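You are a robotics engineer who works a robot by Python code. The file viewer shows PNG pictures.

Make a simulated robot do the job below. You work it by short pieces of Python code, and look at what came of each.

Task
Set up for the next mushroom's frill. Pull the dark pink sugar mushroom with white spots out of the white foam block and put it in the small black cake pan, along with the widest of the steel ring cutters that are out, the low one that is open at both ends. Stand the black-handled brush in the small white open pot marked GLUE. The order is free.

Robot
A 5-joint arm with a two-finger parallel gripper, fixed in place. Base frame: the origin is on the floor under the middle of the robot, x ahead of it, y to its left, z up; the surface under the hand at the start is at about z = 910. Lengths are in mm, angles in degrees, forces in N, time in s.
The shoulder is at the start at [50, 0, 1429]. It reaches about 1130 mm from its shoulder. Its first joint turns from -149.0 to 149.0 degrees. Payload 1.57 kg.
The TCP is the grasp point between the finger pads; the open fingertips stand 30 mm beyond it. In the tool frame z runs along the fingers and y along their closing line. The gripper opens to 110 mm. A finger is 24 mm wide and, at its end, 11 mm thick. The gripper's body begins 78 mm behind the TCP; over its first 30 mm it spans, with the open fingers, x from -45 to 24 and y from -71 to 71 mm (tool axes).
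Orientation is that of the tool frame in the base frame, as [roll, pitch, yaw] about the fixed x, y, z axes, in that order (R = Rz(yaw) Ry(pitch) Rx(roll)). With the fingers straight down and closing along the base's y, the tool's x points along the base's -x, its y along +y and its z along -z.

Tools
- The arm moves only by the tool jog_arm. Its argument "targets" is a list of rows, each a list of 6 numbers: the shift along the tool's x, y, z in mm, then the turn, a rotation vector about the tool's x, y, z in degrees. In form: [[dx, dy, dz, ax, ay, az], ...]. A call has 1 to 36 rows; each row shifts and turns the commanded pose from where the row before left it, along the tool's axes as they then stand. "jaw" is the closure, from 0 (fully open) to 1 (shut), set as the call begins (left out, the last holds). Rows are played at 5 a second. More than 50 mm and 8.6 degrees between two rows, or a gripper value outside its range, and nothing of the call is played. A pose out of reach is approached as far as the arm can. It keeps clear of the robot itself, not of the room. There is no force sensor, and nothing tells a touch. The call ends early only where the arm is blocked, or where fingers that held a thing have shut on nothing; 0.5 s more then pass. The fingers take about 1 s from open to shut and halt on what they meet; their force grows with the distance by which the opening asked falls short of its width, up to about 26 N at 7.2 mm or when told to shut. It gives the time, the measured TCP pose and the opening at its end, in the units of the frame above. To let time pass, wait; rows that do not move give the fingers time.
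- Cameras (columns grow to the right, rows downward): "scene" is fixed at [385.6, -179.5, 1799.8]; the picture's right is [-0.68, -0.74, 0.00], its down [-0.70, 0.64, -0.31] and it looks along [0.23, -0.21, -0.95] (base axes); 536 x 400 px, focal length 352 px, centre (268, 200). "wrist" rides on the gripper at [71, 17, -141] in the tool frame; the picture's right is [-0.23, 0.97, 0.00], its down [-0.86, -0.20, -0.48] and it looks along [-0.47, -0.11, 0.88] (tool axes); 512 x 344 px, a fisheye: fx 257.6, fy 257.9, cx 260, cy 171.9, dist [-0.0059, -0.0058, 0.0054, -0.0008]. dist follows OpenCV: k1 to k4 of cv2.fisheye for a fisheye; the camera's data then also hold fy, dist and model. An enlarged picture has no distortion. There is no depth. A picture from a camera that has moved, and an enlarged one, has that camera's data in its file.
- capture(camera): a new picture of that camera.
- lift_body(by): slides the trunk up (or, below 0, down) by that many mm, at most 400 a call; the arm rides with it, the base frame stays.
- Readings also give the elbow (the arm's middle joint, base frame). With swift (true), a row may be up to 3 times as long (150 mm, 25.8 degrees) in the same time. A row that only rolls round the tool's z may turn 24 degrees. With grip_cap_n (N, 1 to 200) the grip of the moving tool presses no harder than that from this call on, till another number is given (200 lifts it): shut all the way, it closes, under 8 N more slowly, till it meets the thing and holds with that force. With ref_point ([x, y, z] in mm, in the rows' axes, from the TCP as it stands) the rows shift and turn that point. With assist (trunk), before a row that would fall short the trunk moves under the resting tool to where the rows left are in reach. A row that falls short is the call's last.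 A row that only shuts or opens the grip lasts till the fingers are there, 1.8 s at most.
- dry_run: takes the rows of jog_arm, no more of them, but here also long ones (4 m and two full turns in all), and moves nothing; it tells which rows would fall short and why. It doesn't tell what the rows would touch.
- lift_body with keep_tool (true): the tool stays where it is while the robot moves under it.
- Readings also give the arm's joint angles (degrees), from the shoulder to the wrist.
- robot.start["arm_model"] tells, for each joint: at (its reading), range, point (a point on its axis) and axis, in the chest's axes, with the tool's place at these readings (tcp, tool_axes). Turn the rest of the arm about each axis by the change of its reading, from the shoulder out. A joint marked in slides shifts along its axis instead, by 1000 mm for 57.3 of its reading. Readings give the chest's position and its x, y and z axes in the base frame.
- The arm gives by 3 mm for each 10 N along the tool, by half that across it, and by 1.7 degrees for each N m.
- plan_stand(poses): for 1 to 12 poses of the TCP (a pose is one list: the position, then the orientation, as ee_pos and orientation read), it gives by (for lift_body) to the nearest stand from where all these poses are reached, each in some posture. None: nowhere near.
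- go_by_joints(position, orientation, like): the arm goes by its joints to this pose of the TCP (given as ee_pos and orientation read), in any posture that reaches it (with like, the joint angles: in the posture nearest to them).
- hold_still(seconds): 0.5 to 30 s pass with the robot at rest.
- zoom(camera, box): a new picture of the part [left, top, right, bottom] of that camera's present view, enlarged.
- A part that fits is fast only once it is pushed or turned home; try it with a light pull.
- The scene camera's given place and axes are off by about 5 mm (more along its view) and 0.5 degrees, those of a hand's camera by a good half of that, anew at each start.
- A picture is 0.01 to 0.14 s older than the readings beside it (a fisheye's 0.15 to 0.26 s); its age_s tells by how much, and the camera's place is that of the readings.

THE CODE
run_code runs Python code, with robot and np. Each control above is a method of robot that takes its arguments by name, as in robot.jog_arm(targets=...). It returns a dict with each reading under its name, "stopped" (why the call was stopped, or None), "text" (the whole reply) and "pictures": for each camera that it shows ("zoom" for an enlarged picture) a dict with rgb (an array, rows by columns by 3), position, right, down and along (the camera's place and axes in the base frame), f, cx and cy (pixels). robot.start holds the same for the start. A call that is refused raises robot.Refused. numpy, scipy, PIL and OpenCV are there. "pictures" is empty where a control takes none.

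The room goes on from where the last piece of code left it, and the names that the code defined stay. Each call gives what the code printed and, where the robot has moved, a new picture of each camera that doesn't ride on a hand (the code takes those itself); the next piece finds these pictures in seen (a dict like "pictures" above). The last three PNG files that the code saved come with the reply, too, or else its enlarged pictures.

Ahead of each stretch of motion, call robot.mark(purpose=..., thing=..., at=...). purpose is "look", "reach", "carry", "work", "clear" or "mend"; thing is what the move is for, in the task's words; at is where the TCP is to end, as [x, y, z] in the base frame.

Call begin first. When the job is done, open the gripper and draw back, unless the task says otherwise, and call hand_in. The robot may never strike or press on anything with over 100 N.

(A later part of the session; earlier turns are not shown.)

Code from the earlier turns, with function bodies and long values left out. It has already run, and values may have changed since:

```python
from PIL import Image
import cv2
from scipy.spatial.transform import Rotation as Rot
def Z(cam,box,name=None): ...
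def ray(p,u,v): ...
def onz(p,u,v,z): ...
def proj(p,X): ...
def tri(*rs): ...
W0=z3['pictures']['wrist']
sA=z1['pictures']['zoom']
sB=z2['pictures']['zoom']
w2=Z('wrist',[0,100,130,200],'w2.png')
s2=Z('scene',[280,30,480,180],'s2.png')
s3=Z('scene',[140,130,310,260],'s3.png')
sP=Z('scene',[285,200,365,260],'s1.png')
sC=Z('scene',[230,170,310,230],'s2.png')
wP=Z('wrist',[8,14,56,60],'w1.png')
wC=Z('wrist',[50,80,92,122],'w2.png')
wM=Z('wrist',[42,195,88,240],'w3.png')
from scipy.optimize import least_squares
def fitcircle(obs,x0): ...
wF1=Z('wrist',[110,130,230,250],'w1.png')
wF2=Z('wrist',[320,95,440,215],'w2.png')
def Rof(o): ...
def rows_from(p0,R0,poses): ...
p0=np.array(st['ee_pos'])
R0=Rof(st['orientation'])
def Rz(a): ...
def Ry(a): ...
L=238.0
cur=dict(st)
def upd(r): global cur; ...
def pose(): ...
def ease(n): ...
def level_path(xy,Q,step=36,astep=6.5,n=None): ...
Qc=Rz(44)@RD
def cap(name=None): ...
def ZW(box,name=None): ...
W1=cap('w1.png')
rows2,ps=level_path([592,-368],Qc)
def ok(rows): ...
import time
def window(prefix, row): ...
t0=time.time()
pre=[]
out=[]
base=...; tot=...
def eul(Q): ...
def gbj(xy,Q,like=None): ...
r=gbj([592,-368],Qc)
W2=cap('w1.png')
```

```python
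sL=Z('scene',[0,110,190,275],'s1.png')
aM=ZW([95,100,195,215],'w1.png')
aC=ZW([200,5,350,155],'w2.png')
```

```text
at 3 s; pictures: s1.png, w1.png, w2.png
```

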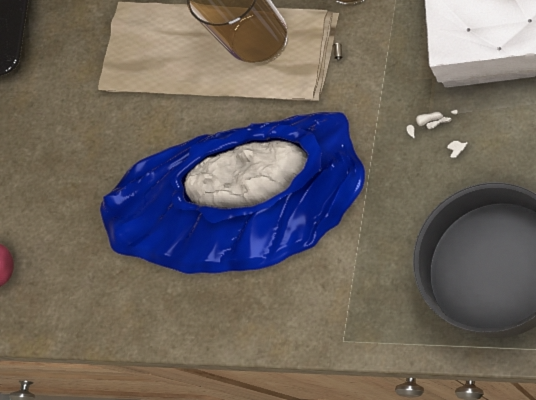

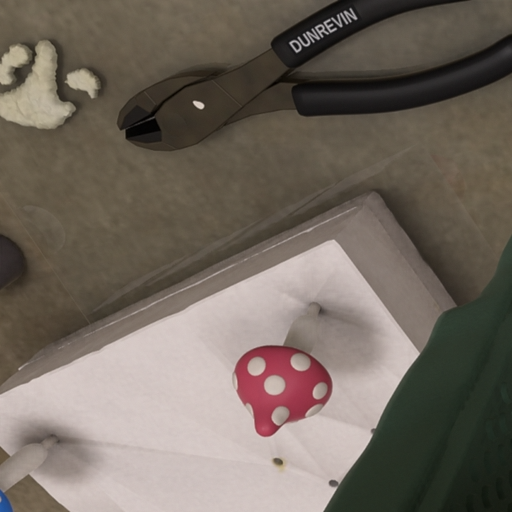

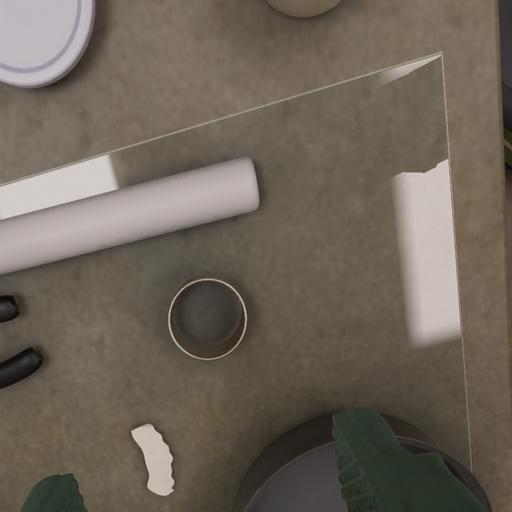

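```python
PT={
'hole':[(sA,314,293),(wM,331,159),(aM,315,307)],
'nub':[(sA,286,241),(wM,204,320),(aM,265,428)],
'h2':[(sA,268,239),(wM,425,286),(aM,278.5,461.5)],
'corner':[(sA,349,321),(wM,252,79),(aM,335,239)],
'corner2':[(sA,317,96),(wM,290,469),(W2,85,191.5)],
'bluehole':[(sA,286,126),(wM,362,450),(aM,53,441)],
'pin':[(sA,428,293),(wM,176,39),(aM,198.5,104.5)],
'matc':[(s3,492,392),(wP,332,409),(aC,442,53)],
'thing':[(sB,235,142),(w2,159,176),(W2,173.2,21.5)],
'ball':[(s2,136,259),(w2,109,269),(W2,104.3,33.5)],
}
PT['h2']=[(sA,268,239),(wM,425,286)]
PT['h3']=[(sA,226.5,226.5),(wM,510,336),(aM,278.5,461.5)]
PT['h4']=[(sA,200.5,247.5),(aM,333,483.5)]
CI={
'cut':([(sC,[(236,149.5),(182.5,200),(290.5,200),(236,251)]),(wC,[(151,230),(200,187),(324,305),(277,351),(280,220),(190,310)]),(aC,[(207,279),(169.5,319),(246,319),(208,359.5)])],[592,-363,946,21]),
'pot':([(sP,[(256,139),(181,212),(335,215),(258,288)]),(wP,[(142,389),(160,371),(227,444),(210,459)])],[433,-404,978,28]),
'pan':([(s3,[(202,171),(101,268),(298,264),(198,359)]),(W0,[(92,105),(130,65),(177,110),(138,159)]),(w2,[(404,176),(430,123),(480,104),(430,243),(500,292)])],[660,-218,972,78]),
}
def corr(p,xs,xw,xp):
    q=dict(p)
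    if 'pose' in p:
        P,R=p['pose']; key=tuple(np.round(P,2)); e=xp.get(key,np.zeros(6))
        dR=Rot.from_rotvec(np.radians(R@xw[3:]+e[3:])).as_matrix(); dp=R@xw[:3]+e[:3]
    else:
        dR=Rot.from_rotvec(np.radians(xs[3:])).as_matrix(); dp=xs[:3]
    q['position']=np.array(p['position'])+dp
    for k in ('right','down','along'): q[k]=dR@np.array(p[k])
    return q
CAL={}
def BA(verbose=True):
    pics={}
    for o in PT.values():
        for p,u,v in o: pics[id(p)]=p
    for o,_ in CI.values():
        for p,_2 in o: pics[id(p)]=p
    keys=sorted({tuple(np.round(p['pose'][0],2)) for p in pics.values() if 'pose' in p})
    x0=[np.zeros(12+6*len(keys))]+[tri(*[ray(*o) for o in ob])[0] for ob in PT.values()]+[np.array(c[1],float) for c in CI.values()]
    x0=np.concatenate(x0); n0=12+6*len(keys)
    def res(x,show=False):
        xs,xw=x[:6],x[6:12]; xp={k:x[12+6*i:18+6*i] for i,k in enumerate(keys)}
        C={i:corr(p,xs,xw,xp) for i,p in pics.items()}
        r=[xs/np.array([5,5,8,.5,.5,.5]),xw/np.array([2.5,2.5,3.5,.3,.3,.3])]+[e/np.array([.6,.6,.6,.12,.12,.12]) for e in xp.values()]
        i=n0
        for nm,ob in PT.items():
            X=x[i:i+3];i+=3;es=[]
            for p,u,v in ob:
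                o,d=ray(C[id(p)],u,v); e=np.cross(X-o,d); r.append(e/0.5); es.append(round(float(np.linalg.norm(e)),1))
            if show: CAL[nm]=X; verbose and print(nm,X,es)
        for nm,(ob,_) in CI.items():
            c=x[i:i+4];i+=4;es=[]
            for p,pts in ob:
                for u,v in pts:
                    P=onz(C[id(p)],u,v,c[2]); es.append(np.hypot(*(P[:2]-c[:2]))-c[3])
            r.append(np.array(es)/0.7)
            if show: CAL[nm]=c; verbose and print(nm,c,np.array(es))
        # finger symmetry
        T=[R0.T@(onz(corr(p,xs,xw,{}),*uv,p0[2]-30)-p0) for p,uv in ((wF1,(346,94)),(wF1,(385,190)),(wF2,(61,139)),(wF2,(67,233)))]
        r.append(np.mean(T,0)[:2]/0.6)
        if show: CAL.update(xs=xs,xw=xw,xp=xp); print('xs',xs.round(2).tolist(),'xw',xw.round(2).tolist(),[e.round(2).tolist() for e in xp.values()],np.array(T))
        return np.concatenate(r)
    s=least_squares(res,x0,loss='soft_l1',f_scale=2); res(s.x,True)
def C(p): return corr(p,CAL['xs'],CAL['xw'],CAL['xp'])
BA()
```

```text
hole [ 786.6 -465.8  972.4] [0.2, 0.2, 0.3]
nub [ 797.2 -454.9 1039. ] [0.4, 0.1, 0.4]
h2 [ 843.7 -470.2  973.2] [0.1, 0.1]
corner [ 752.1 -469.1  972.5] [0.2, 0.4, 0.2]
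corner2 [ 915.7 -582.1  972.1] [0.5, 0.4, 0.9]
bluehole [ 911.2 -545.5  974.1] [1.0, 0.4, 0.5]
pin [ 750.7 -548.2  923.6] [0.3, 0.1, 0.3]
matc [ 426.6 -329.7  910.9] [0.1, 0.0, 0.1]
thing [ 564.  -544.7  909.9] [0.4, 0.1, 0.4]
ball [ 627.4 -653.4  920.3] [0.7, 1.0, 0.3]
h3 [ 872.  -454.2  974.1] [0.5, 0.4, 0.2]
h4 [ 872.6 -428.6  972.9] [0.2, 0.2]
cut [ 589.2 -366.6  937.    20.8] [-0.1  0.   0.5  0.1 -0.  -0.4 -0.1  0.3 -0.1 -0.2  0.2 -0.3  0.1  0.2]
pot [ 426.1 -410.8  962.4   28. ] [-0.2  0.2  0.3  0.1 -0.  -0.3 -0.1  0. ]
pan [ 657.3 -219.9  964.7   78.8] [-0.3  0.1  0.2 -0.7 -0.3  0.5  1.1 -0.4  1.7 -1.  -0.5  0.7 -0.5]
xs [-5.22, 2.02, 5.61, -0.05, 0.43, -0.11] xw [0.11, -1.96, 2.52, -0.15, -0.24, 0.04] [[0.1, 0.07, 0.23, 0.05, -0.11, -0.1], [-0.04, -0.1, -0.26, 0.06, 0.06, 0.09]] [[ 11.4 -56.1  30. ]
 [-11.8 -56.2  30. ]
 [ 11.1  56.3  30. ]
 [-11.2  55.9  30. ]]
at 3 s; pictures: none, as the robot has not moved
```

```python
r=upd(robot.lift_body(by=-240)); print(r['text'])
W3=cap('w1.png')
bC=ZW([190,90,340,240],'w2.png')
bM=ZW([95,215,205,300])
```

```text
t 5.8 pos [591.7, -368.4, 950.8] ori [180.0, 0.2, -136.2] grip 66.2 j [34.2, 0.0, 0.0, 7.8, 0.1, -90.1, -78.1] stopped None
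time_s: 5.8
ee_pos: [591.7, -368.4, 950.8]
orientation: [180.0, 0.2, -136.2]
grip_width: 66.2
joint angles: [34.2, 0.0, 0.0, 7.8, 0.1, -90.1, -78.1]
elbow: [508.1, -310.1, 1187.8]
trunk travel left (down, up): [-684.0, 286.0]
chest position: [0.0, 0.5, 1187.0]
chest axes: [[1.0, 0.0, 0.0001], [0.0, 1.0, 0.0], [-0.0001, 0.0, 1.0]]
at 6 s; pictures: scene, w1.png, w2.png
```

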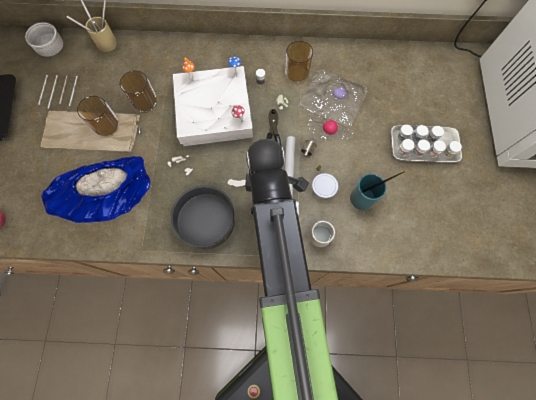

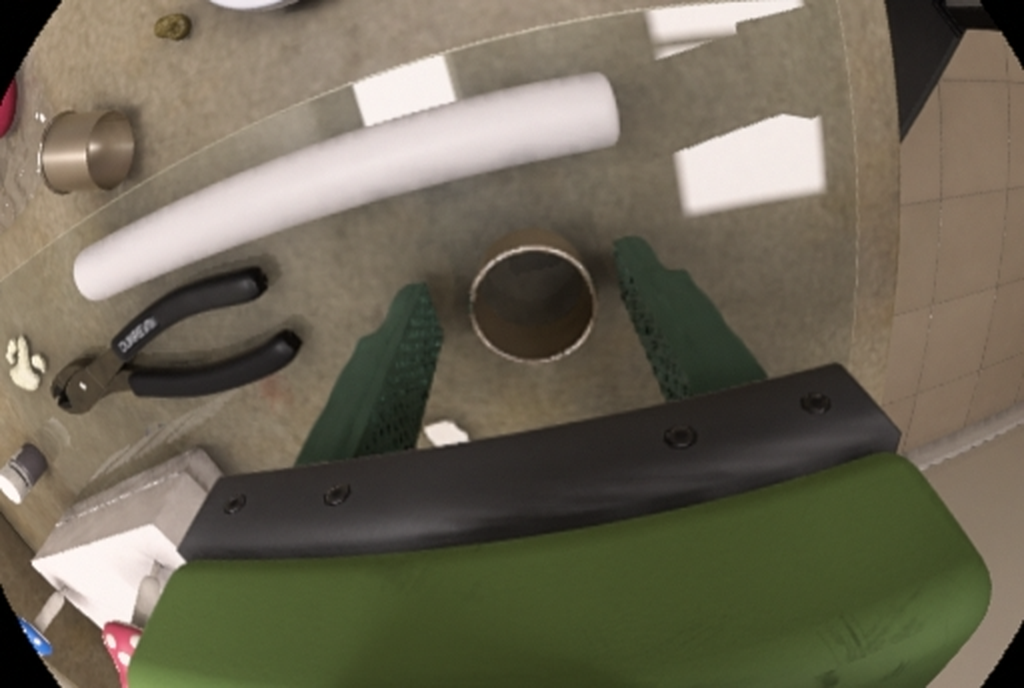

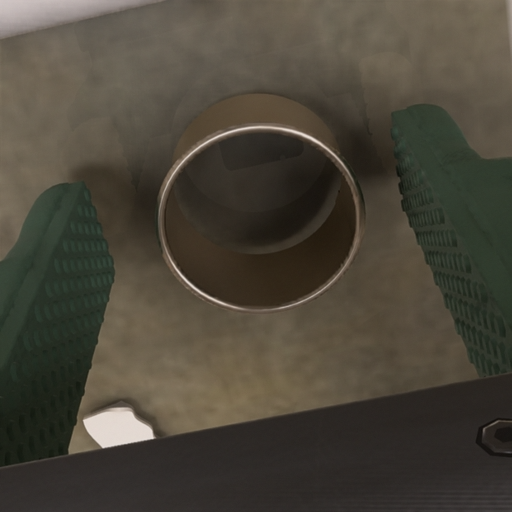

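```python
CI['cut'][0].append((bC,[(258,128),(161,218),(360,215),(262,309)]))
PT['thing'].append((W3,86,13.3)); PT['pin'].append((W3,42.6,191.7)); PT['corner'].append((W3,75.5,262.5)); PT['corner2'].append((W3,16.2,282))
BA()
# cutter bottom edge
c=CAL['cut']
for z in (905,908,911,914):
    print(z,[round(float(np.hypot(*(onz(C(bC),u,v,z)[:2]-c[:2]))),1) for u,v in ((256,93),(260,254))])
print('panfloor',fitcircle([(C(s3),[(205,197),(123,275),(292,268)]),(C(W1),[(117,100),(152,140.5),(146,61.5)]),(C(w2),[(453,170),(470,128),(475,230)])],[657,-220,915,72]))
P,R=pose(); print(R.T@(c[:3]-P))
```

```text
hole [ 786.4 -466.3  971.1] [0.2, 0.2, 0.2]
nub [ 797.  -455.4 1038.1] [0.4, 0.2, 0.3]
h2 [ 843.7 -470.7  971.8] [0.1, 0.1]
corner [ 751.8 -469.8  971.1] [0.4, 0.4, 0.5, 0.9]
corner2 [ 915.5 -582.5  971. ] [0.7, 0.2, 0.9, 0.4]
bluehole [ 911.4 -546.4  972.5] [1.0, 0.4, 0.6]
pin [ 750.7 -549.5  920.3] [0.1, 0.7, 0.7, 1.1]
matc [ 425.1 -329.2  910.1] [0.2, 0.2, 0.2]
thing [ 563.  -545.5  907.8] [0.3, 0.2, 0.4, 0.2]
ball [ 626.6 -655.   917.8] [0.7, 1.0, 0.4]
h3 [ 872.  -454.7  972.7] [0.5, 0.4, 0.2]
h4 [ 872.6 -429.   971.6] [0.2, 0.2]
cut [ 588.4 -366.5  936.    20.8] [-0.1  0.   0.6  0.1 -0.  -0.3 -0.1  0.3 -0.1 -0.3  0.3 -0.2  0.2  0.2
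 -0.3 -0.1 -0.2 -0. ]
pot [ 424.7 -410.9  961.3   28.1] [-0.2  0.3  0.3  0.1 -0.  -0.3 -0.2  0.1]
pan [ 656.7 -219.3  964.2   79. ] [-0.3  0.2  0.2 -0.7 -0.3  0.5  1.  -0.4  1.7 -1.  -0.5  0.6 -0.5]
xs [-4.81, 1.84, 8.49, 0.02, 0.56, -0.15] xw [0.47, -2.13, 1.21, -0.27, -0.17, 0.09] [[-0.08, -0.14, 0.35, -0.1, 0.01, -0.02], [0.17, 0.04, -0.22, 0.08, -0.09, -0.1], [-0.03, 0.08, -0.17, 0.12, 0.02, 0.11]] [[ 11.7 -56.4  30. ]
 [-11.6 -56.5  30. ]
 [ 11.2  56.8  30. ]
 [-11.2  56.4  30. ]]
905 [18.6, 22.9]
908 [19.4, 21.4]
911 [20.3, 19.9]
914 [21.1, 18.4]
panfloor (array([ 657.7, -219.4,  921. ,   71.4]), array([-1.3,  0. , -0.1,  6.1,  1.8, -0.1, -2.3, -0.4, -3.7]))
[ 1.1  3.7 14.8]
at 6 s; pictures: none, as the robot has not moved
```

```python
def jog(rows,**kw):
    r=robot.jog_arm(targets=[[float(a) for a in x] for x in rows],**kw); upd(r)
    for l in r['text'].split('\n'):
        if l.split(':')[0] not in ('time_s','ee_pos','orientation','grip_width','joint angles','elbow','trunk travel left (down, up)','chest position','chest axes'): print('  !',l)
    return r
r=jog([[0.5,3.2,0,0,0,0]],jaw=1,grip_cap_n=12)
W4=cap('w1.png')
```

```text
t 7.1 pos [588.5, -366.0, 951.2] ori [180.0, 0.2, -136.2] grip 43.1 j [34.2, 0.0, 0.0, 7.6, 0.1, -90.1, -78.1] stopped None
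  ! joints allow a turn about the tool's z of: [250.0, -90.0]
at 7 s; pictures: scene, w1.png
```

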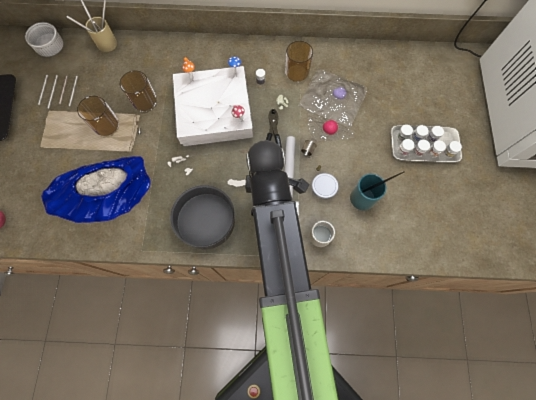

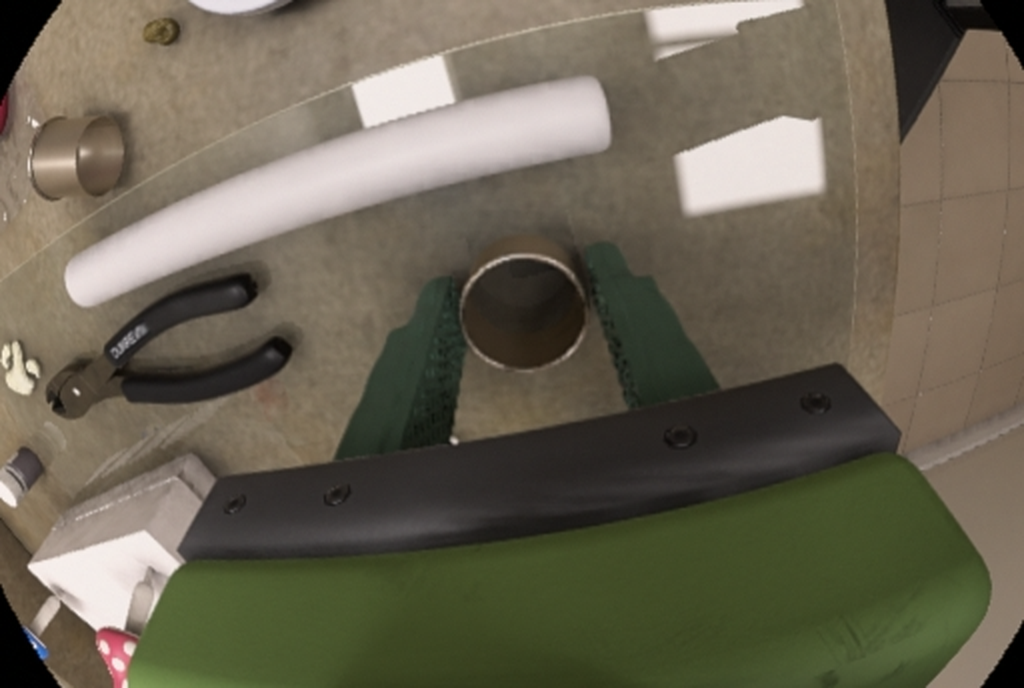

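```python
P,R=pose()
for uv in ((615,247),(632,274),(652,278),(685,335),(718,388)):
    o,d=ray(C(W4),uv[0]/2,uv[1]/2); o=R.T@(o-P); d=R.T@d; print(o+d*(12-o[0])/d[0])
def chestz(): return 1429.1+46-cur['trunk travel left (down, up)'][1]
def gbj(xy,Q,like=None):
    z=chestz()+L*Q[2,2]
    kw=dict(position=[float(xy[0]),float(xy[1]),float(z)],orientation=eul(Q))
    kw['like']=like if like is not None else list(cur['joint angles'])
    r=robot.go_by_joints(**kw); upd(r)
    if 'reach' in r['text'] or r['stopped']: print(r['text'])
    return r
robot.mark(purpose='carry',thing='widest steel ring cutter',at=[631,-244,955])
upd(robot.lift_body(by=75))
gbj([631,-244],Qc)
W5=cap('w1.png')
cP=ZW([130,20,400,240],'w2.png')
```

```text
[12.  34.9 26. ]
[12.  35.3 -0.2]
[12.  40.1 -5.9]
[ 12.   39.5 -40.8]
[ 12.   39.8 -62.8]
t 8.4 pos [589.0, -367.4, 1026.4] ori [180.0, 0.2, -136.2] grip 42.6 j [34.2, 0.0, 0.0, 7.6, 0.1, -90.1, -78.1] stopped None
t 9.6 pos [632.1, -244.4, 1025.4] ori [-179.9, 0.1, -136.2] grip 42.6 j [22.7, 0.0, 0.0, 6.3, 0.0, -90.0, -66.6] stopped None
at 10 s; pictures: scene, w1.png, w2.png
```

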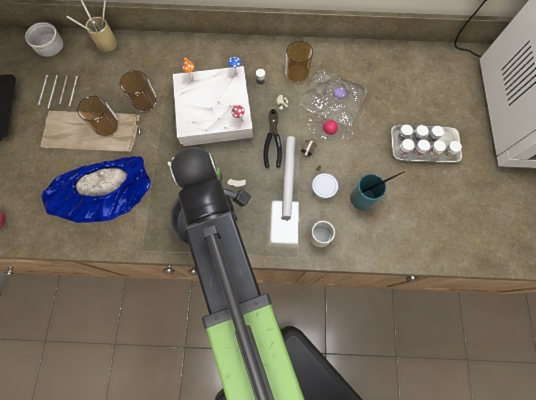

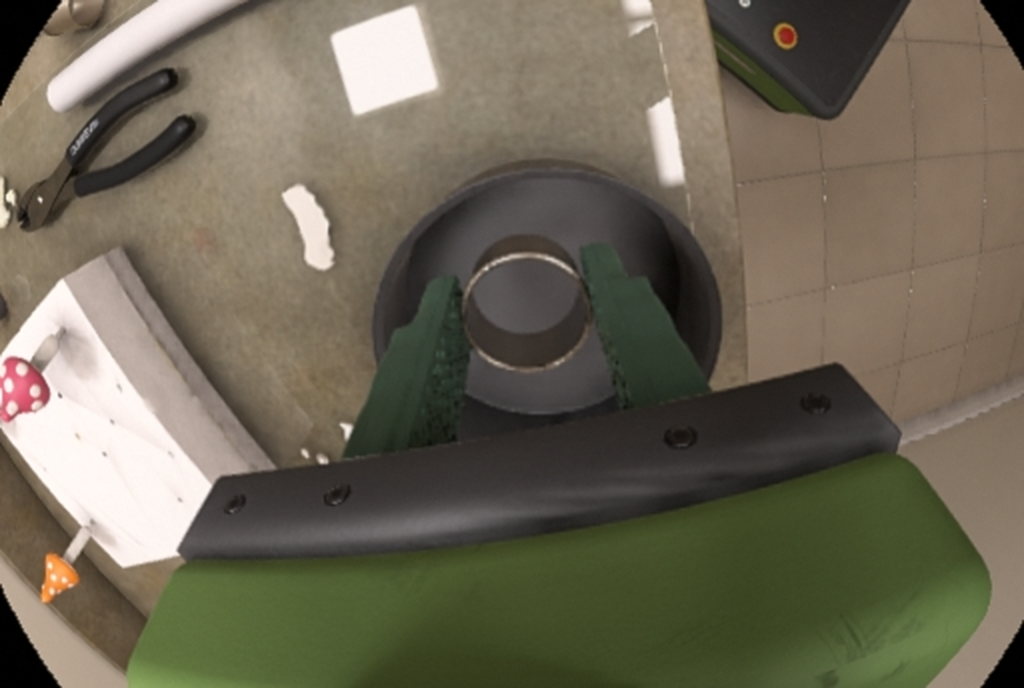

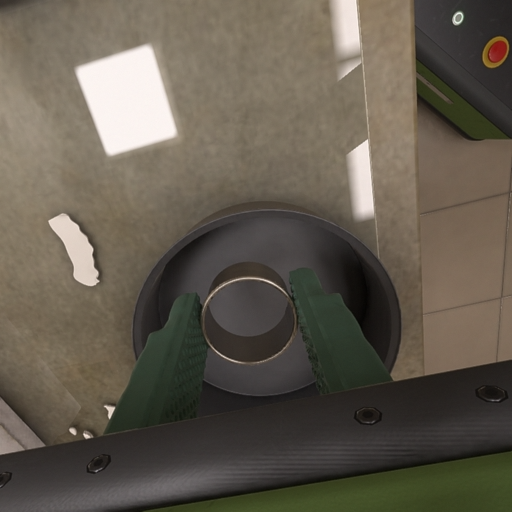

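```python
cM=ZW([0,155,50,220],'w3.png')
from scipy.ndimage import map_coordinates, gaussian_filter
def edgepts(p,c,angs,dr=7,sign=-1,sm=0.8):
    g=gaussian_filter(p['rgb'].astype(float).mean(2),sm); q=C(p); out=[]
    for a in angs:
        rs=np.arange(c[3]-dr,c[3]+dr,0.2)
        uv=np.array([proj(q,[c[0]+r*np.cos(np.radians(a)),c[1]+r*np.sin(np.radians(a)),c[2]]) for r in rs])
        if uv.min()<1 or uv[:,0].max()>g.shape[1]-2 or uv[:,1].max()>g.shape[0]-2: continue
        v=map_coordinates(g,[uv[:,1],uv[:,0]],order=3); d=np.gradient(v)*sign; i=np.argmax(d)
        if 0<i<len(rs)-1: out.append(tuple(uv[i]))
    return out
c0=[657,-219.3,915,73]
obs=[(s3,edgepts(s3,c0,range(-90,60,15))),(W1,edgepts(W1,c0,range(-170,-10,15))),(W0,edgepts(W0,c0,range(-160,-20,15))),(cP,edgepts(cP,c0,range(10,70,8))),(W2,edgepts(W2,c0,range(-10,70,10))),(w2,edgepts(w2,c0,range(-150,-40,10)))]
print(fitcircle([(C(p),x) for p,x in obs],c0))
print(fitcircle([(C(cP),[(133,328),(401,318),(265,209),(170,247),(360,243)])]+[(C(p),x) for p,x in CI['pan'][0]],CAL['pan']))
P,R=pose()
print('held',fitcircle([(C(cP),[(250,277),(203,318),(297,317),(250,363)])],[632,-244,1011,20.8]))
for z in (1008,1010,1012): print(z,[onz(C(cP),u,v,z) for u,v in [(250,277),(203,318),(297,317),(250,363)]])
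```

```text
(array([ 658. , -219.6,  914.1,   73. ]), array([-0.6, -0.5, -0.7, -0.6, -0.5, -0.5, -0.3,  0. ,  0.3,  0.7,  3.2,
        5.4, -3.5, -5.1, -5.3,  6.3,  3.7,  1.7,  2.7,  2.6,  2.1,  1.5,
        1.3,  0.6, -0.2, -0.9, -1.3, -2. ,  3.6,  4.5,  5.4,  6.3, -5.6,
       -1.5, -2. , -2. , -1.9, -2.5, -2.6, -2.2, -2.9, -1. , -3.8, -4.9,
        1.6,  1. ,  0.7,  0.3,  0.1, -0.2, -0.4, -0.5]))
(array([ 655.8, -216.3,  970. ,   77.7]), array([-0.9,  1.9, -1.6, -1.4, -1.4,  1.6, -1.8,  3.7, -0.9, -0.7,  0.6,
        1.5, -0.2,  1.3, -1.2, -0.4,  0.3, -0.5]))
held (array([ 569.7, -283.1, 1167. ,    0. ]), array([ 0., -0., -0.,  0.]))
1008 [array([ 614.3, -252.2, 1008. ]), array([ 642.1, -260.6, 1008. ]), array([ 619.7, -223.6, 1008. ]), array([ 651.9, -229.4, 1008. ])]
1010 [array([ 613.8, -252.6, 1010. ]), array([ 641.2, -260.9, 1010. ]), array([ 619.1, -224.4, 1010. ]), array([ 650.9, -230.1, 1010. ])]
1012 [array([ 613.2, -253. , 1012. ]), array([ 640.3, -261.2, 1012. ]), array([ 618.5, -225.1, 1012. ]), array([ 649.9, -230.8, 1012. ])]
at 10 s; pictures: w3.png
```

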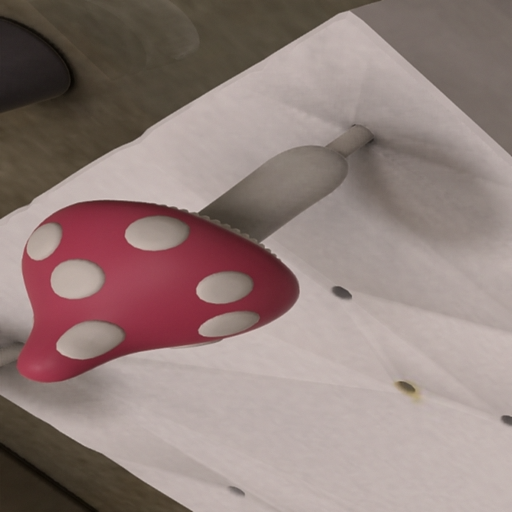

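```python
PT['hole'].append((cM,362,134)); PT['h2'].append((cM,341.5,292.5)); PT['h3'].append((cM,406,387)); PT['h4'].append((cM,509,420)); PT['corner'].append((cM,346,9)); PT['nub'].append((cM,47,360))
CI['pan']=([(s3,[(202,171),(101,268),(298,264),(198,359)]),(w2,[(404,176),(430,123),(480,104),(430,243),(500,292)]),(cP,[(133,328),(401,318),(265,209)])],[657,-219,965,79])
CI['floor']=([(s3,obs[0][1]),(w2,obs[5][1][-8:]),(cP,[(255,396),(215,387),(300,388)])],[657,-219,914,73])
BA()
def overlay(p,curves,name,scale=2,gam=1.0):
    im=(255*(p['rgb']/255.)**gam).astype(np.uint8)
    im=cv2.resize(im,None,fx=scale,fy=scale,interpolation=cv2.INTER_CUBIC); q=C(p)
    cols=[(0,255,0),(255,255,0),(0,255,255),(255,0,255),(255,0,0)]
    for k,cv in enumerate(curves):
        for X in cv:
            u,v=proj(q,X)*scale; cv2.circle(im,(int(round(u)),int(round(v))),1,cols[k%5],-1)
    Image.fromarray(im).save(name)
def circ(c,n=72): return [[c[0]+c[3]*np.cos(a),c[1]+c[3]*np.sin(a),c[2]] for a in np.linspace(0,2*np.pi,n)]
overlay(cP,[circ(CAL['pan']),circ(CAL['floor'])],'o1.png',gam=0.7)
overlay(s3,[circ(CAL['pan']),circ(CAL['floor'])],'o2.png',gam=0.7)
overlay(w2,[circ(CAL['pan']),circ(CAL['floor'])],'o3.png',gam=0.7)
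```

```text
hole [ 786.1 -465.3  973.2] [0.3, 0.1, 0.4, 0.3]
nub [ 797.  -454.8 1039.3] [0.6, 0.4, 0.3, 0.5]
h2 [ 843.4 -469.7  973.8] [0.1, 0.1, 0.1]
corner [ 751.7 -469.   972.9] [0.4, 0.3, 0.5, 1.0, 0.2]
corner2 [ 915.2 -581.5  972.9] [0.6, 0.2, 0.9, 0.4]
bluehole [ 911.  -545.3  974.3] [1.0, 0.4, 0.6]
pin [ 750.5 -548.6  922.2] [0.1, 0.8, 0.7, 1.1]
matc [ 425.  -328.7  911.7] [0.2, 0.3, 0.1]
thing [ 563.  -544.6  909.7] [0.3, 0.1, 0.4, 0.2]
ball [ 626.5 -653.9  919.8] [0.6, 1.0, 0.4]
h3 [ 871.7 -453.7  974.6] [0.5, 0.5, 0.3, 0.2]
h4 [ 872.2 -427.9  973.8] [0.3, 0.3, 0.1]
cut [ 588.2 -365.9  937.7   20.8] [-0.2  0.2  0.4  0.2  0.  -0.3 -0.2  0.4 -0.2 -0.2  0.3 -0.2  0.2  0.2
 -0.2 -0.  -0.3 -0.2]
pot [ 424.6 -410.1  963.    28.1] [-0.2  0.3  0.3  0.2 -0.  -0.4 -0.2  0.1]
pan [ 655.7 -217.6  969.6   78.1] [ 0.6  0.1  1.5 -0.4  0.7 -1.5 -0.4 -0.3 -0.7 -0.2  1.2 -0.3]
floor [ 656.2 -217.3  917.9   73.7] [-0.1  0.1  0.1  0.2  0.2  0.  -0.  -0.1 -0.2 -0.3  0.3  0.1 -0.  -0.1
 -0.1 -0.3 -0.2 -0.3  0.3  0.4 -0. ]
xs [-4.17, 2.19, 10.61, 0.06, 0.61, -0.15] xw [0.91, -1.85, 0.1, -0.23, -0.14, 0.09] [[0.19, 0.36, 0.62, -0.04, -0.05, 0.04], [0.22, 0.35, -0.02, 0.19, -0.14, -0.05], [-0.4, -1.59, -0.71, -0.22, 0.16, -0.14], [0.03, 0.26, 0.03, 0.14, -0.02, 0.14]] [[ 11.8 -56.7  30. ]
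 [-11.6 -56.8  30. ]
 [ 11.4  57.2  30. ]
 [-11.2  56.8  30. ]]
at 10 s; pictures: o1.png, o2.png, o3.png
```

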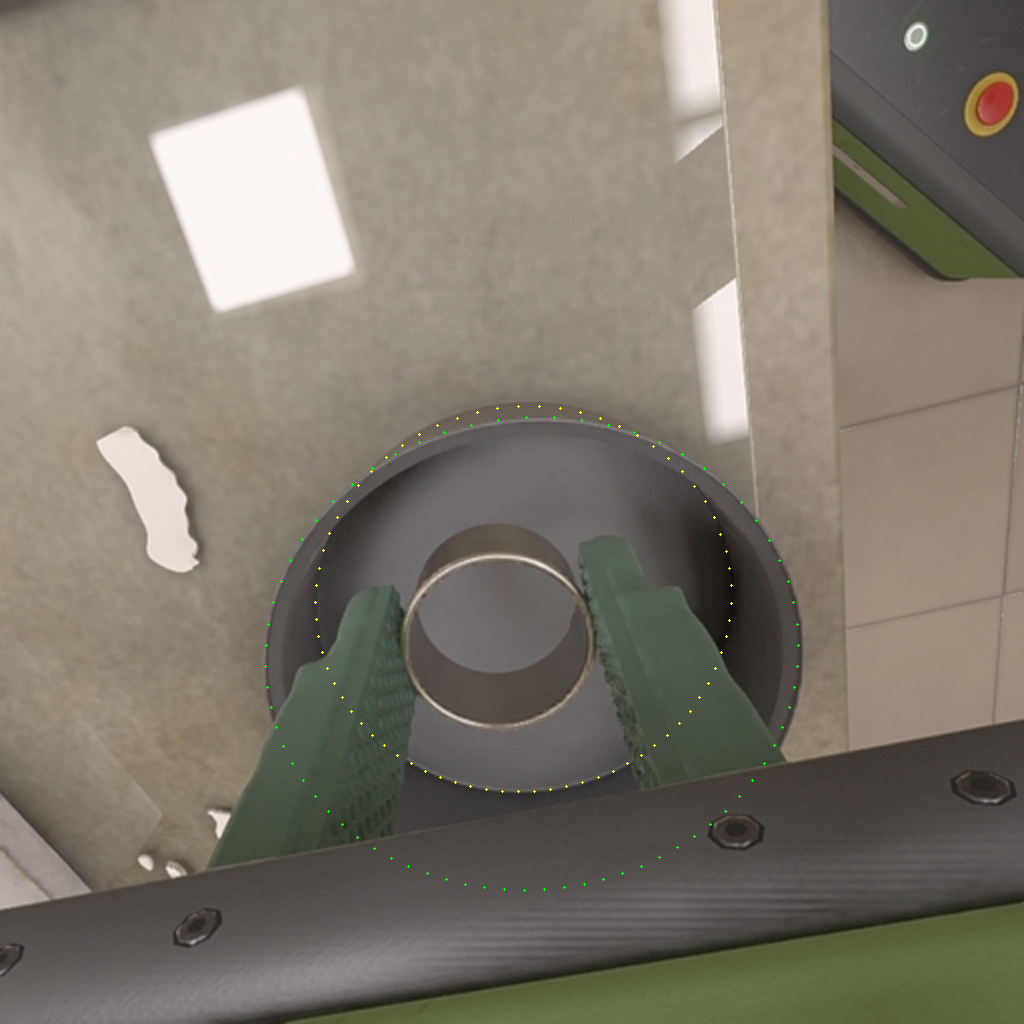

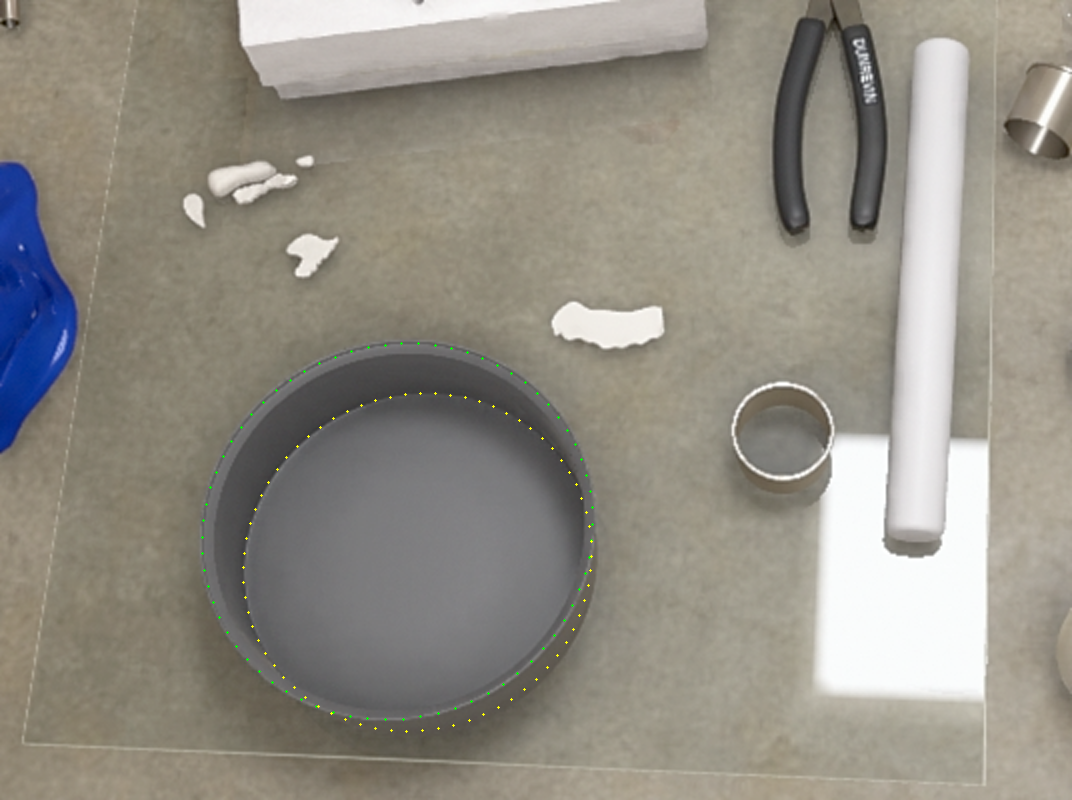

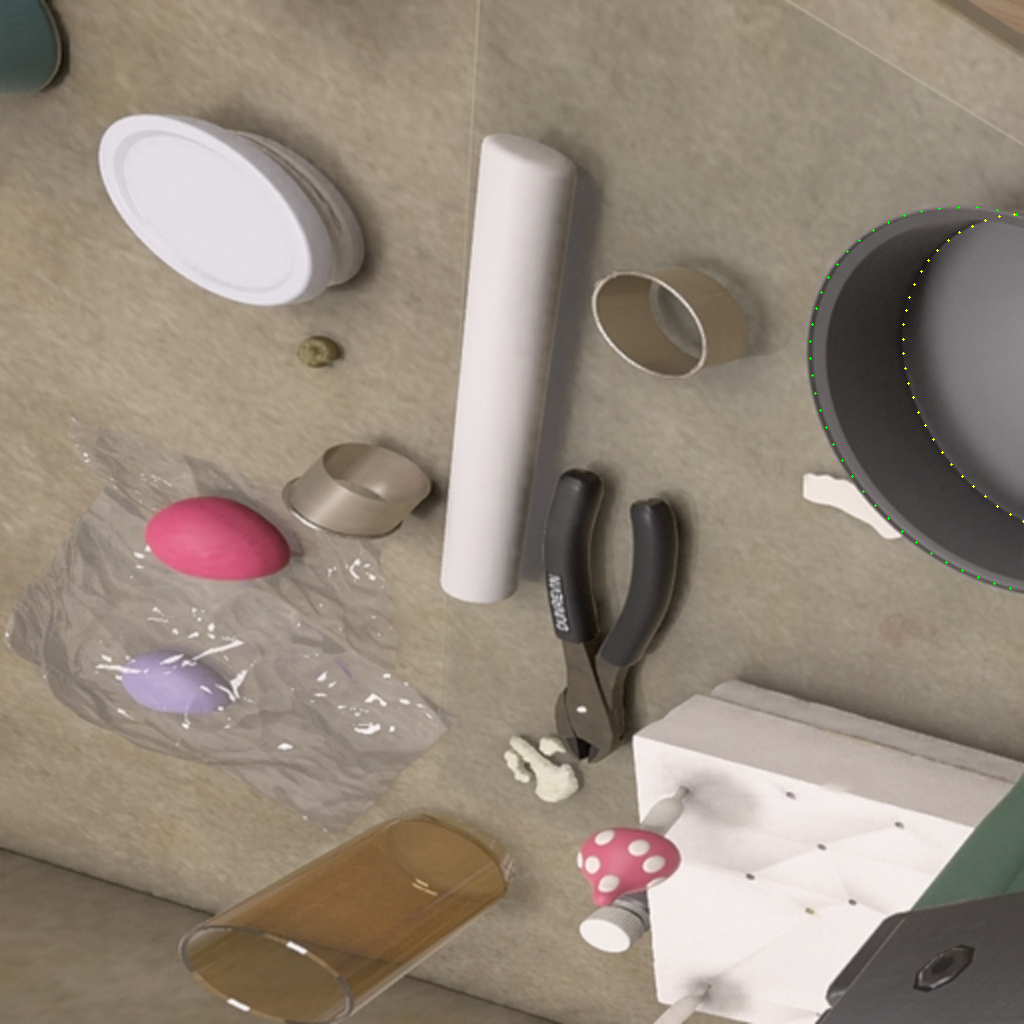

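```python
upd(robot.lift_body(by=-70))
robot.mark(purpose='clear',thing='widest steel ring cutter',at=[632,-244,1030])
jog([[0,0,0,0,0,0]],jaw=0.51)
W6=cap('w1.png')
def capmask(p,uv):
    im=p['rgb'].astype(int); m=((im[...,0]-im[...,1])>35)&((im[...,2]-im[...,1])>3)
    n,lab=cv2.connectedComponents(m.astype(np.uint8))
    ys,xs=np.nonzero(m); i=np.argmin((xs-uv[0])**2+(ys-uv[1])**2); m=lab==lab[ys[i],xs[i]]
    ys,xs=np.nonzero(m); return cv2.convexHull(np.c_[xs,ys].astype(np.int32))[:,0,:].astype(float)
MV=[(p,capmask(p,uv)) for p,uv in ((sA,(297,260)),(wM,(235,262)),(aM,(295,392)),(cM,(150,290)))]
def projN(p,X):
    q=X-p['position']; z=q@p['along']; return np.c_[p['cx']+p['f']*(q@p['right'])/z,p['cy']+p['f']*(q@p['down'])/z]
ang=np.linspace(0,2*np.pi,48,endpoint=False); D2=np.c_[np.cos(ang),np.sin(ang)]
def capmodel(x):
    c=x[:3]; a=np.array([x[3],x[4],1]); a/=np.linalg.norm(a); e1=np.cross([0,1,0],a); e1/=np.linalg.norm(e1); e2=np.cross(a,e1)
    r,h,hb=x[5:8]; pts=[]
    ring=np.outer(np.cos(ang),e1)+np.outer(np.sin(ang),e2)
    for t in np.linspace(0,np.pi/2,12): pts.append(c+a*h*np.sin(t)+ring*r*np.cos(t))
    for t in np.linspace(0,np.pi/2,6): pts.append(c-a*hb*np.sin(t)+ring*(r-hb+hb*np.cos(t)))
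    for t in np.linspace(-np.pi/2,np.pi/2,10): pts.append(x[8:11]+a*x[11]*np.sin(t)+ring*x[11]*np.cos(t))
    return np.vstack(pts),a
def fitcap(x0):
    def res(x):
        X,a=capmodel(x); r=[]
        for p,h in MV:
            q=C(p); sc=((x[:3]-q['position'])@q['along'])/q['f']
            r.append(((projN(q,X)@D2.T).max(0)-(h@D2.T).max(0)-0.5)*sc)
        r.append([(x[7]-2)*0.3])
        return np.concatenate(r)
    s=least_squares(res,x0,loss='soft_l1',f_scale=0.5,x_scale=[1,1,1,.05,.05,1,1,1,1,1,1,1]); print(s.x.round(2).tolist(),np.std(s.fun)); return s.x
xm=fitcap(np.array([793,-458,1020,.16,.16,15,15,2,797,-455,1039,3.]))
d=xm[:3]-CAL['hole']; print(d,d/d[2]*100,np.linalg.norm(d))
overlay(cM,[capmodel(xm)[0][:48],[CAL['hole']+d*t for t in np.linspace(0,1.5,40)]],'o1.png',scale=1)
overlay(wM,[capmodel(xm)[0][:48],[CAL['hole']+d*t for t in np.linspace(0,1.5,40)]],'o2.png',scale=1)
```

```text
t 10.8 pos [631.8, -242.7, 956.1] ori [180.0, 0.2, -136.2] grip 42.6 j [22.9, 0.0, 0.0, 6.3, 0.1, -90.0, -66.7] stopped None
t 11.3 pos [630.2, -244.5, 955.4] ori [180.0, 0.2, -136.2] grip 53.4 j [22.9, 0.0, 0.0, 6.3, 0.1, -90.0, -66.7] stopped None
  ! joints allow a turn about the tool's z of: [240.0, -100.0]
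[792.14, -458.6, 1016.15, 0.23, 0.15, 17.32, 14.23, 3.75, 797.43, -454.51, 1037.72, 4.05] 0.36803178463886593
[ 6.   6.7 43. ] [ 14.   15.7 100. ] 43.92603448227223
at 11 s; pictures: scene, w1.png, o1.png, o2.png
```

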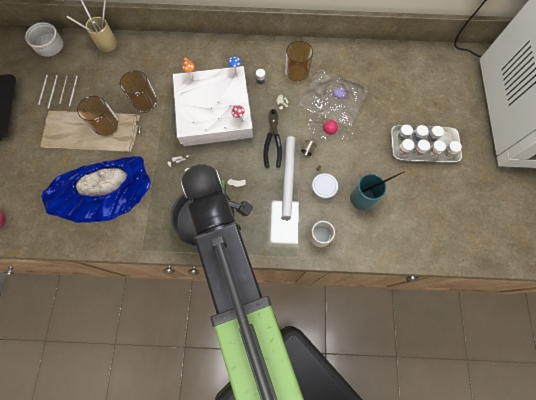

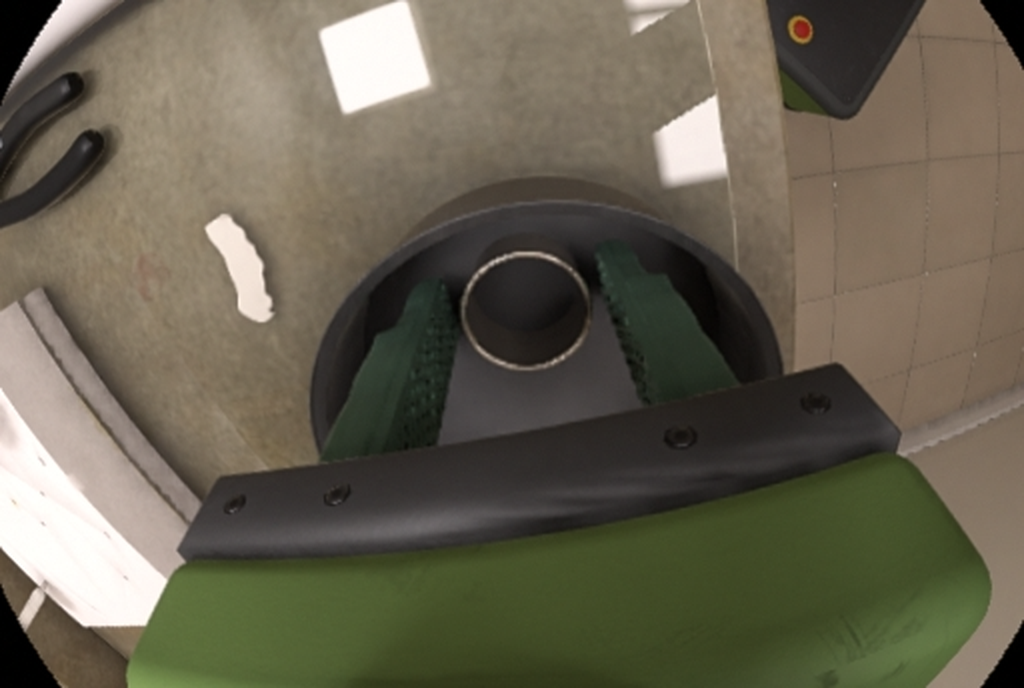

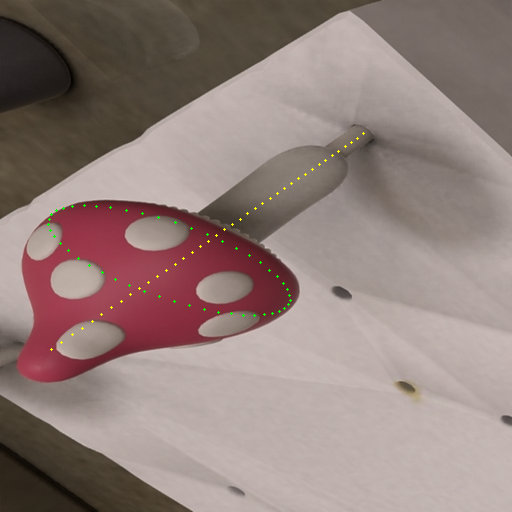

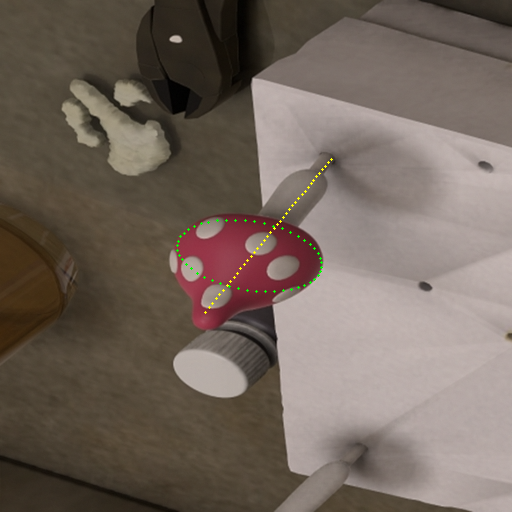

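```python
am=np.array([0.15,0.16,1.]); am/=np.linalg.norm(am); capc=xm[:3].copy()
def tooldir(th,ph): 
    th,ph=np.radians([th,ph]); return np.array([np.sin(th)*np.cos(ph),np.sin(th)*np.sin(ph),-np.cos(th)])
zt=tooldir(68,-28)
xt=-am-(-am@zt)*zt; xt/=np.linalg.norm(xt); Qm=np.c_[xt,np.cross(zt,xt),zt]
Pm=capc-18*zt
print(Pm,eul(Qm),np.degrees(np.arccos(-am@zt)),Pm-L*zt)
upd(robot.lift_body(by=68))
robot.mark(purpose='reach',thing='dark pink sugar mushroom',at=[float(a) for a in Pm])
gbj(Pm[:2],Qm)
W7=cap('w1.png')
print(proj(C(W7),capc))
```

```text
[ 777.4 -450.8 1022.9] [-151.67288380924333, 64.81344105049243, -177.2182011360541] 71.70006335977533 [ 582.6 -347.2 1112.1]
t 12.6 pos [629.9, -244.9, 1024.0] ori [180.0, 0.2, -136.2] grip 53.4 j [22.8, 0.0, 0.0, 6.3, 0.1, -90.0, -66.7] stopped None
t 14.6 pos [777.7, -451.0, 1171.6] ori [-151.7, 64.7, -177.3] grip 53.4 j [33.1, 0.0, 0.0, 6.7, 12.6, -22.6, -26.1] stopped None
[260.7 -32.2]
at 15 s; pictures: scene, w1.png
```

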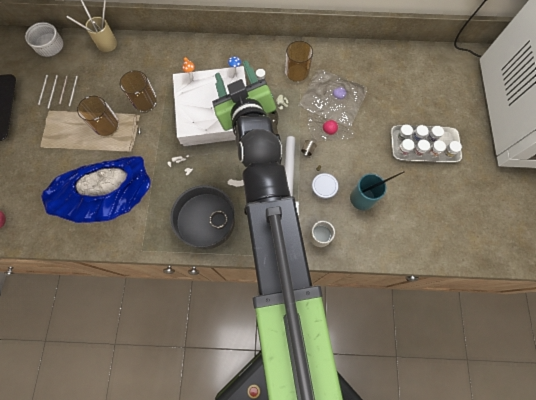

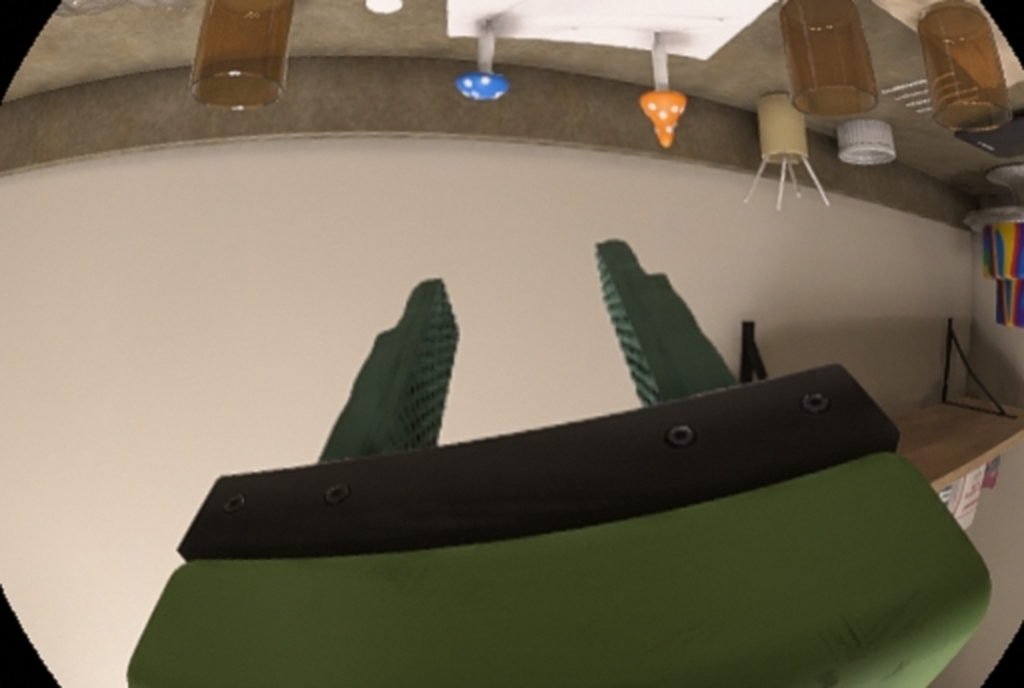

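```python
ZW([400,45,470,95],'o1.png')
upd(robot.lift_body(by=float(round(Pm[2]-(chestz()+L*Qm[2,2])))))
W8=cap('w1.png')
dM=ZW([195,60,335,200],'w2.png')
```

```text
t 16.8 pos [777.2, -450.4, 1022.6] ori [-151.4, 65.0, -177.0] grip 53.4 j [33.1, 0.0, 0.0, 6.6, 12.6, -22.4, -26.2] stopped None
at 17 s; pictures: scene, o1.png, w1.png, w2.png
```

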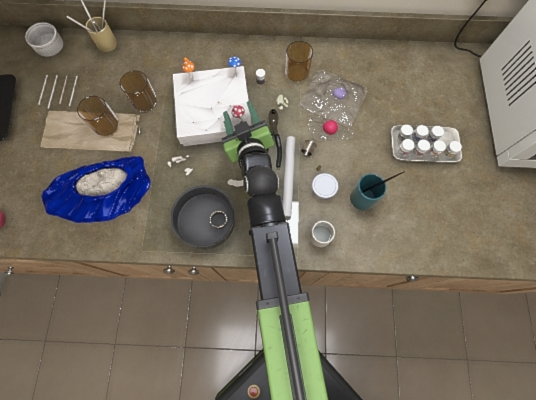

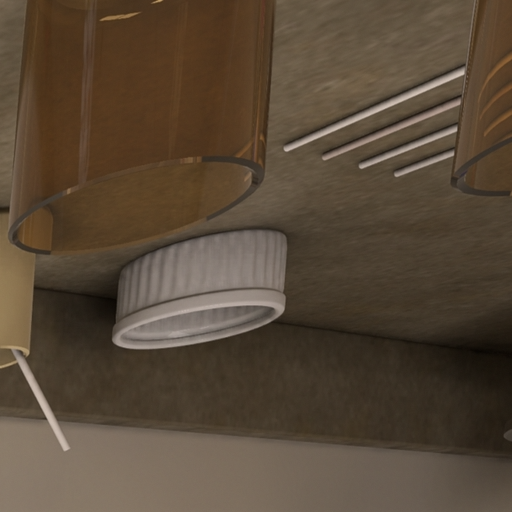

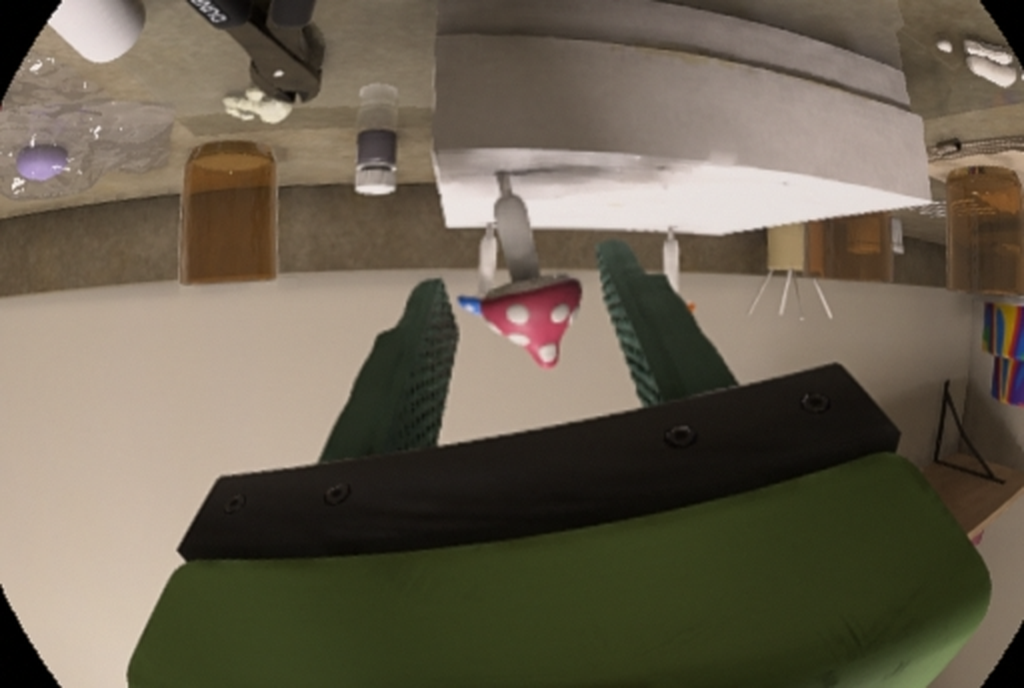

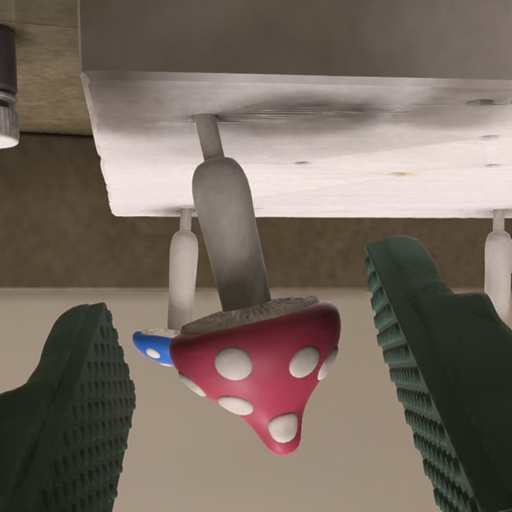

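```python
PT['hole'].append((dM,205,116)); PT['corner'].append((dM,81,72)); PT['corner2'].append((dM,112,215)); PT['h2'].append((dM,302,163)); PT['h3'].append((dM,400,174)); PT['pin'].append((W8,139,36.7))
BA(False)
print({k:CAL[k] for k in ('hole','floor','pan','pot','matc','thing')})
MV.append((dM,capmask(dM,(265,360))))
xm=fitcap(xm)
P,R=pose(); print('cap in tool',R.T@(xm[:3]-P)); d=xm[:3]-CAL['hole']; print(d/d[2]*100)
# stem direction from planes through stem centre lines
ns=[]
for p,a,b in ((dM,(205,116),(247,305)),(cM,(362,134),(235,227)),(wM,(331,159),(279,218))):
    n=np.cross(ray(C(p),*a)[1],ray(C(p),*b)[1]); ns.append(n/np.linalg.norm(n))
u,s,vt=np.linalg.svd(np.array(ns)); print(s,vt[-1]/vt[-1][2]*100)
sM=Z('scene',[200,85,280,145],'s1.png')
```

```text
xs [-2.34, 2.02, 8.33, 0.06, 0.64, -0.08] xw [-0.47, -3.02, 1.99, -0.36, -0.05, 0.03] [[0.32, 0.3, 0.4, -0.04, -0.06, 0.03], [0.54, 0.22, -0.29, 0.16, -0.21, -0.06], [-0.3, -1.64, -0.86, -0.2, 0.16, -0.14], [0.03, 0.67, 0.16, 0.12, -0.03, 0.2], [-0.57, -0.16, 0.43, 0.02, -0.01, -0.02]] [[ 11.4 -56.6  30. ]
 [-11.8 -56.7  30. ]
 [ 11.   56.   30. ]
 [-11.4  55.6  30. ]]
{'hole': array([ 788.1, -465.3,  970. ]), 'floor': array([ 657.4, -217.1,  915.5,   73.8]), 'pan': array([ 656.9, -217.3,  967.7,   78. ]), 'pot': array([ 426.3, -410.3,  960.8,   28.1]), 'matc': array([ 426.5, -328.7,  909.8]), 'thing': array([ 564.7, -544.7,  906.8])}
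[794.16, -458.49, 1013.13, 0.15, 0.18, 17.27, 14.3, 1.8, 800.22, -455.28, 1034.32, 3.78] 0.5367952861754494
cap in tool [ 1.6  1.2 20.9]
[ 14.2  15.7 100. ]
[1.7 0.5 0. ] [  8.3  20.9 100. ]
at 17 s; pictures: s1.png
```

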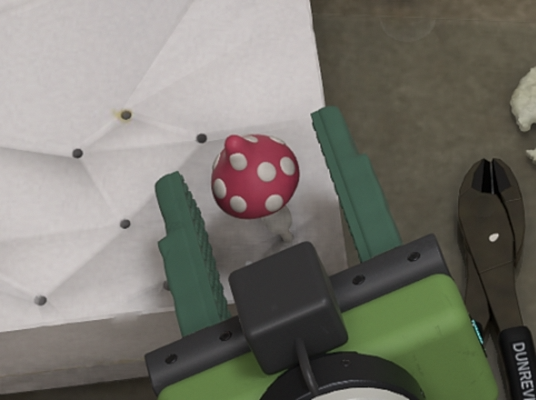

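```python
jog([[-0.6,0.9,2.2,0,0,0]],jaw=1,grip_cap_n=7)
W9=cap('w1.png'); eM=ZW([195,60,335,200],'w2.png'); sM2=Z('scene',[160,40,300,150],'s1.png')
```

```text
t 18.1 pos [779.9, -451.2, 1022.2] ori [-151.5, 65.0, -177.1] grip 35.9 j [33.0, 0.0, 0.0, 6.7, 12.3, -22.4, -25.9] stopped None
  ! joints allow a turn about the tool's z of: [200.0, -140.0]
at 18 s; pictures: scene, w1.png, w2.png, s1.png
```

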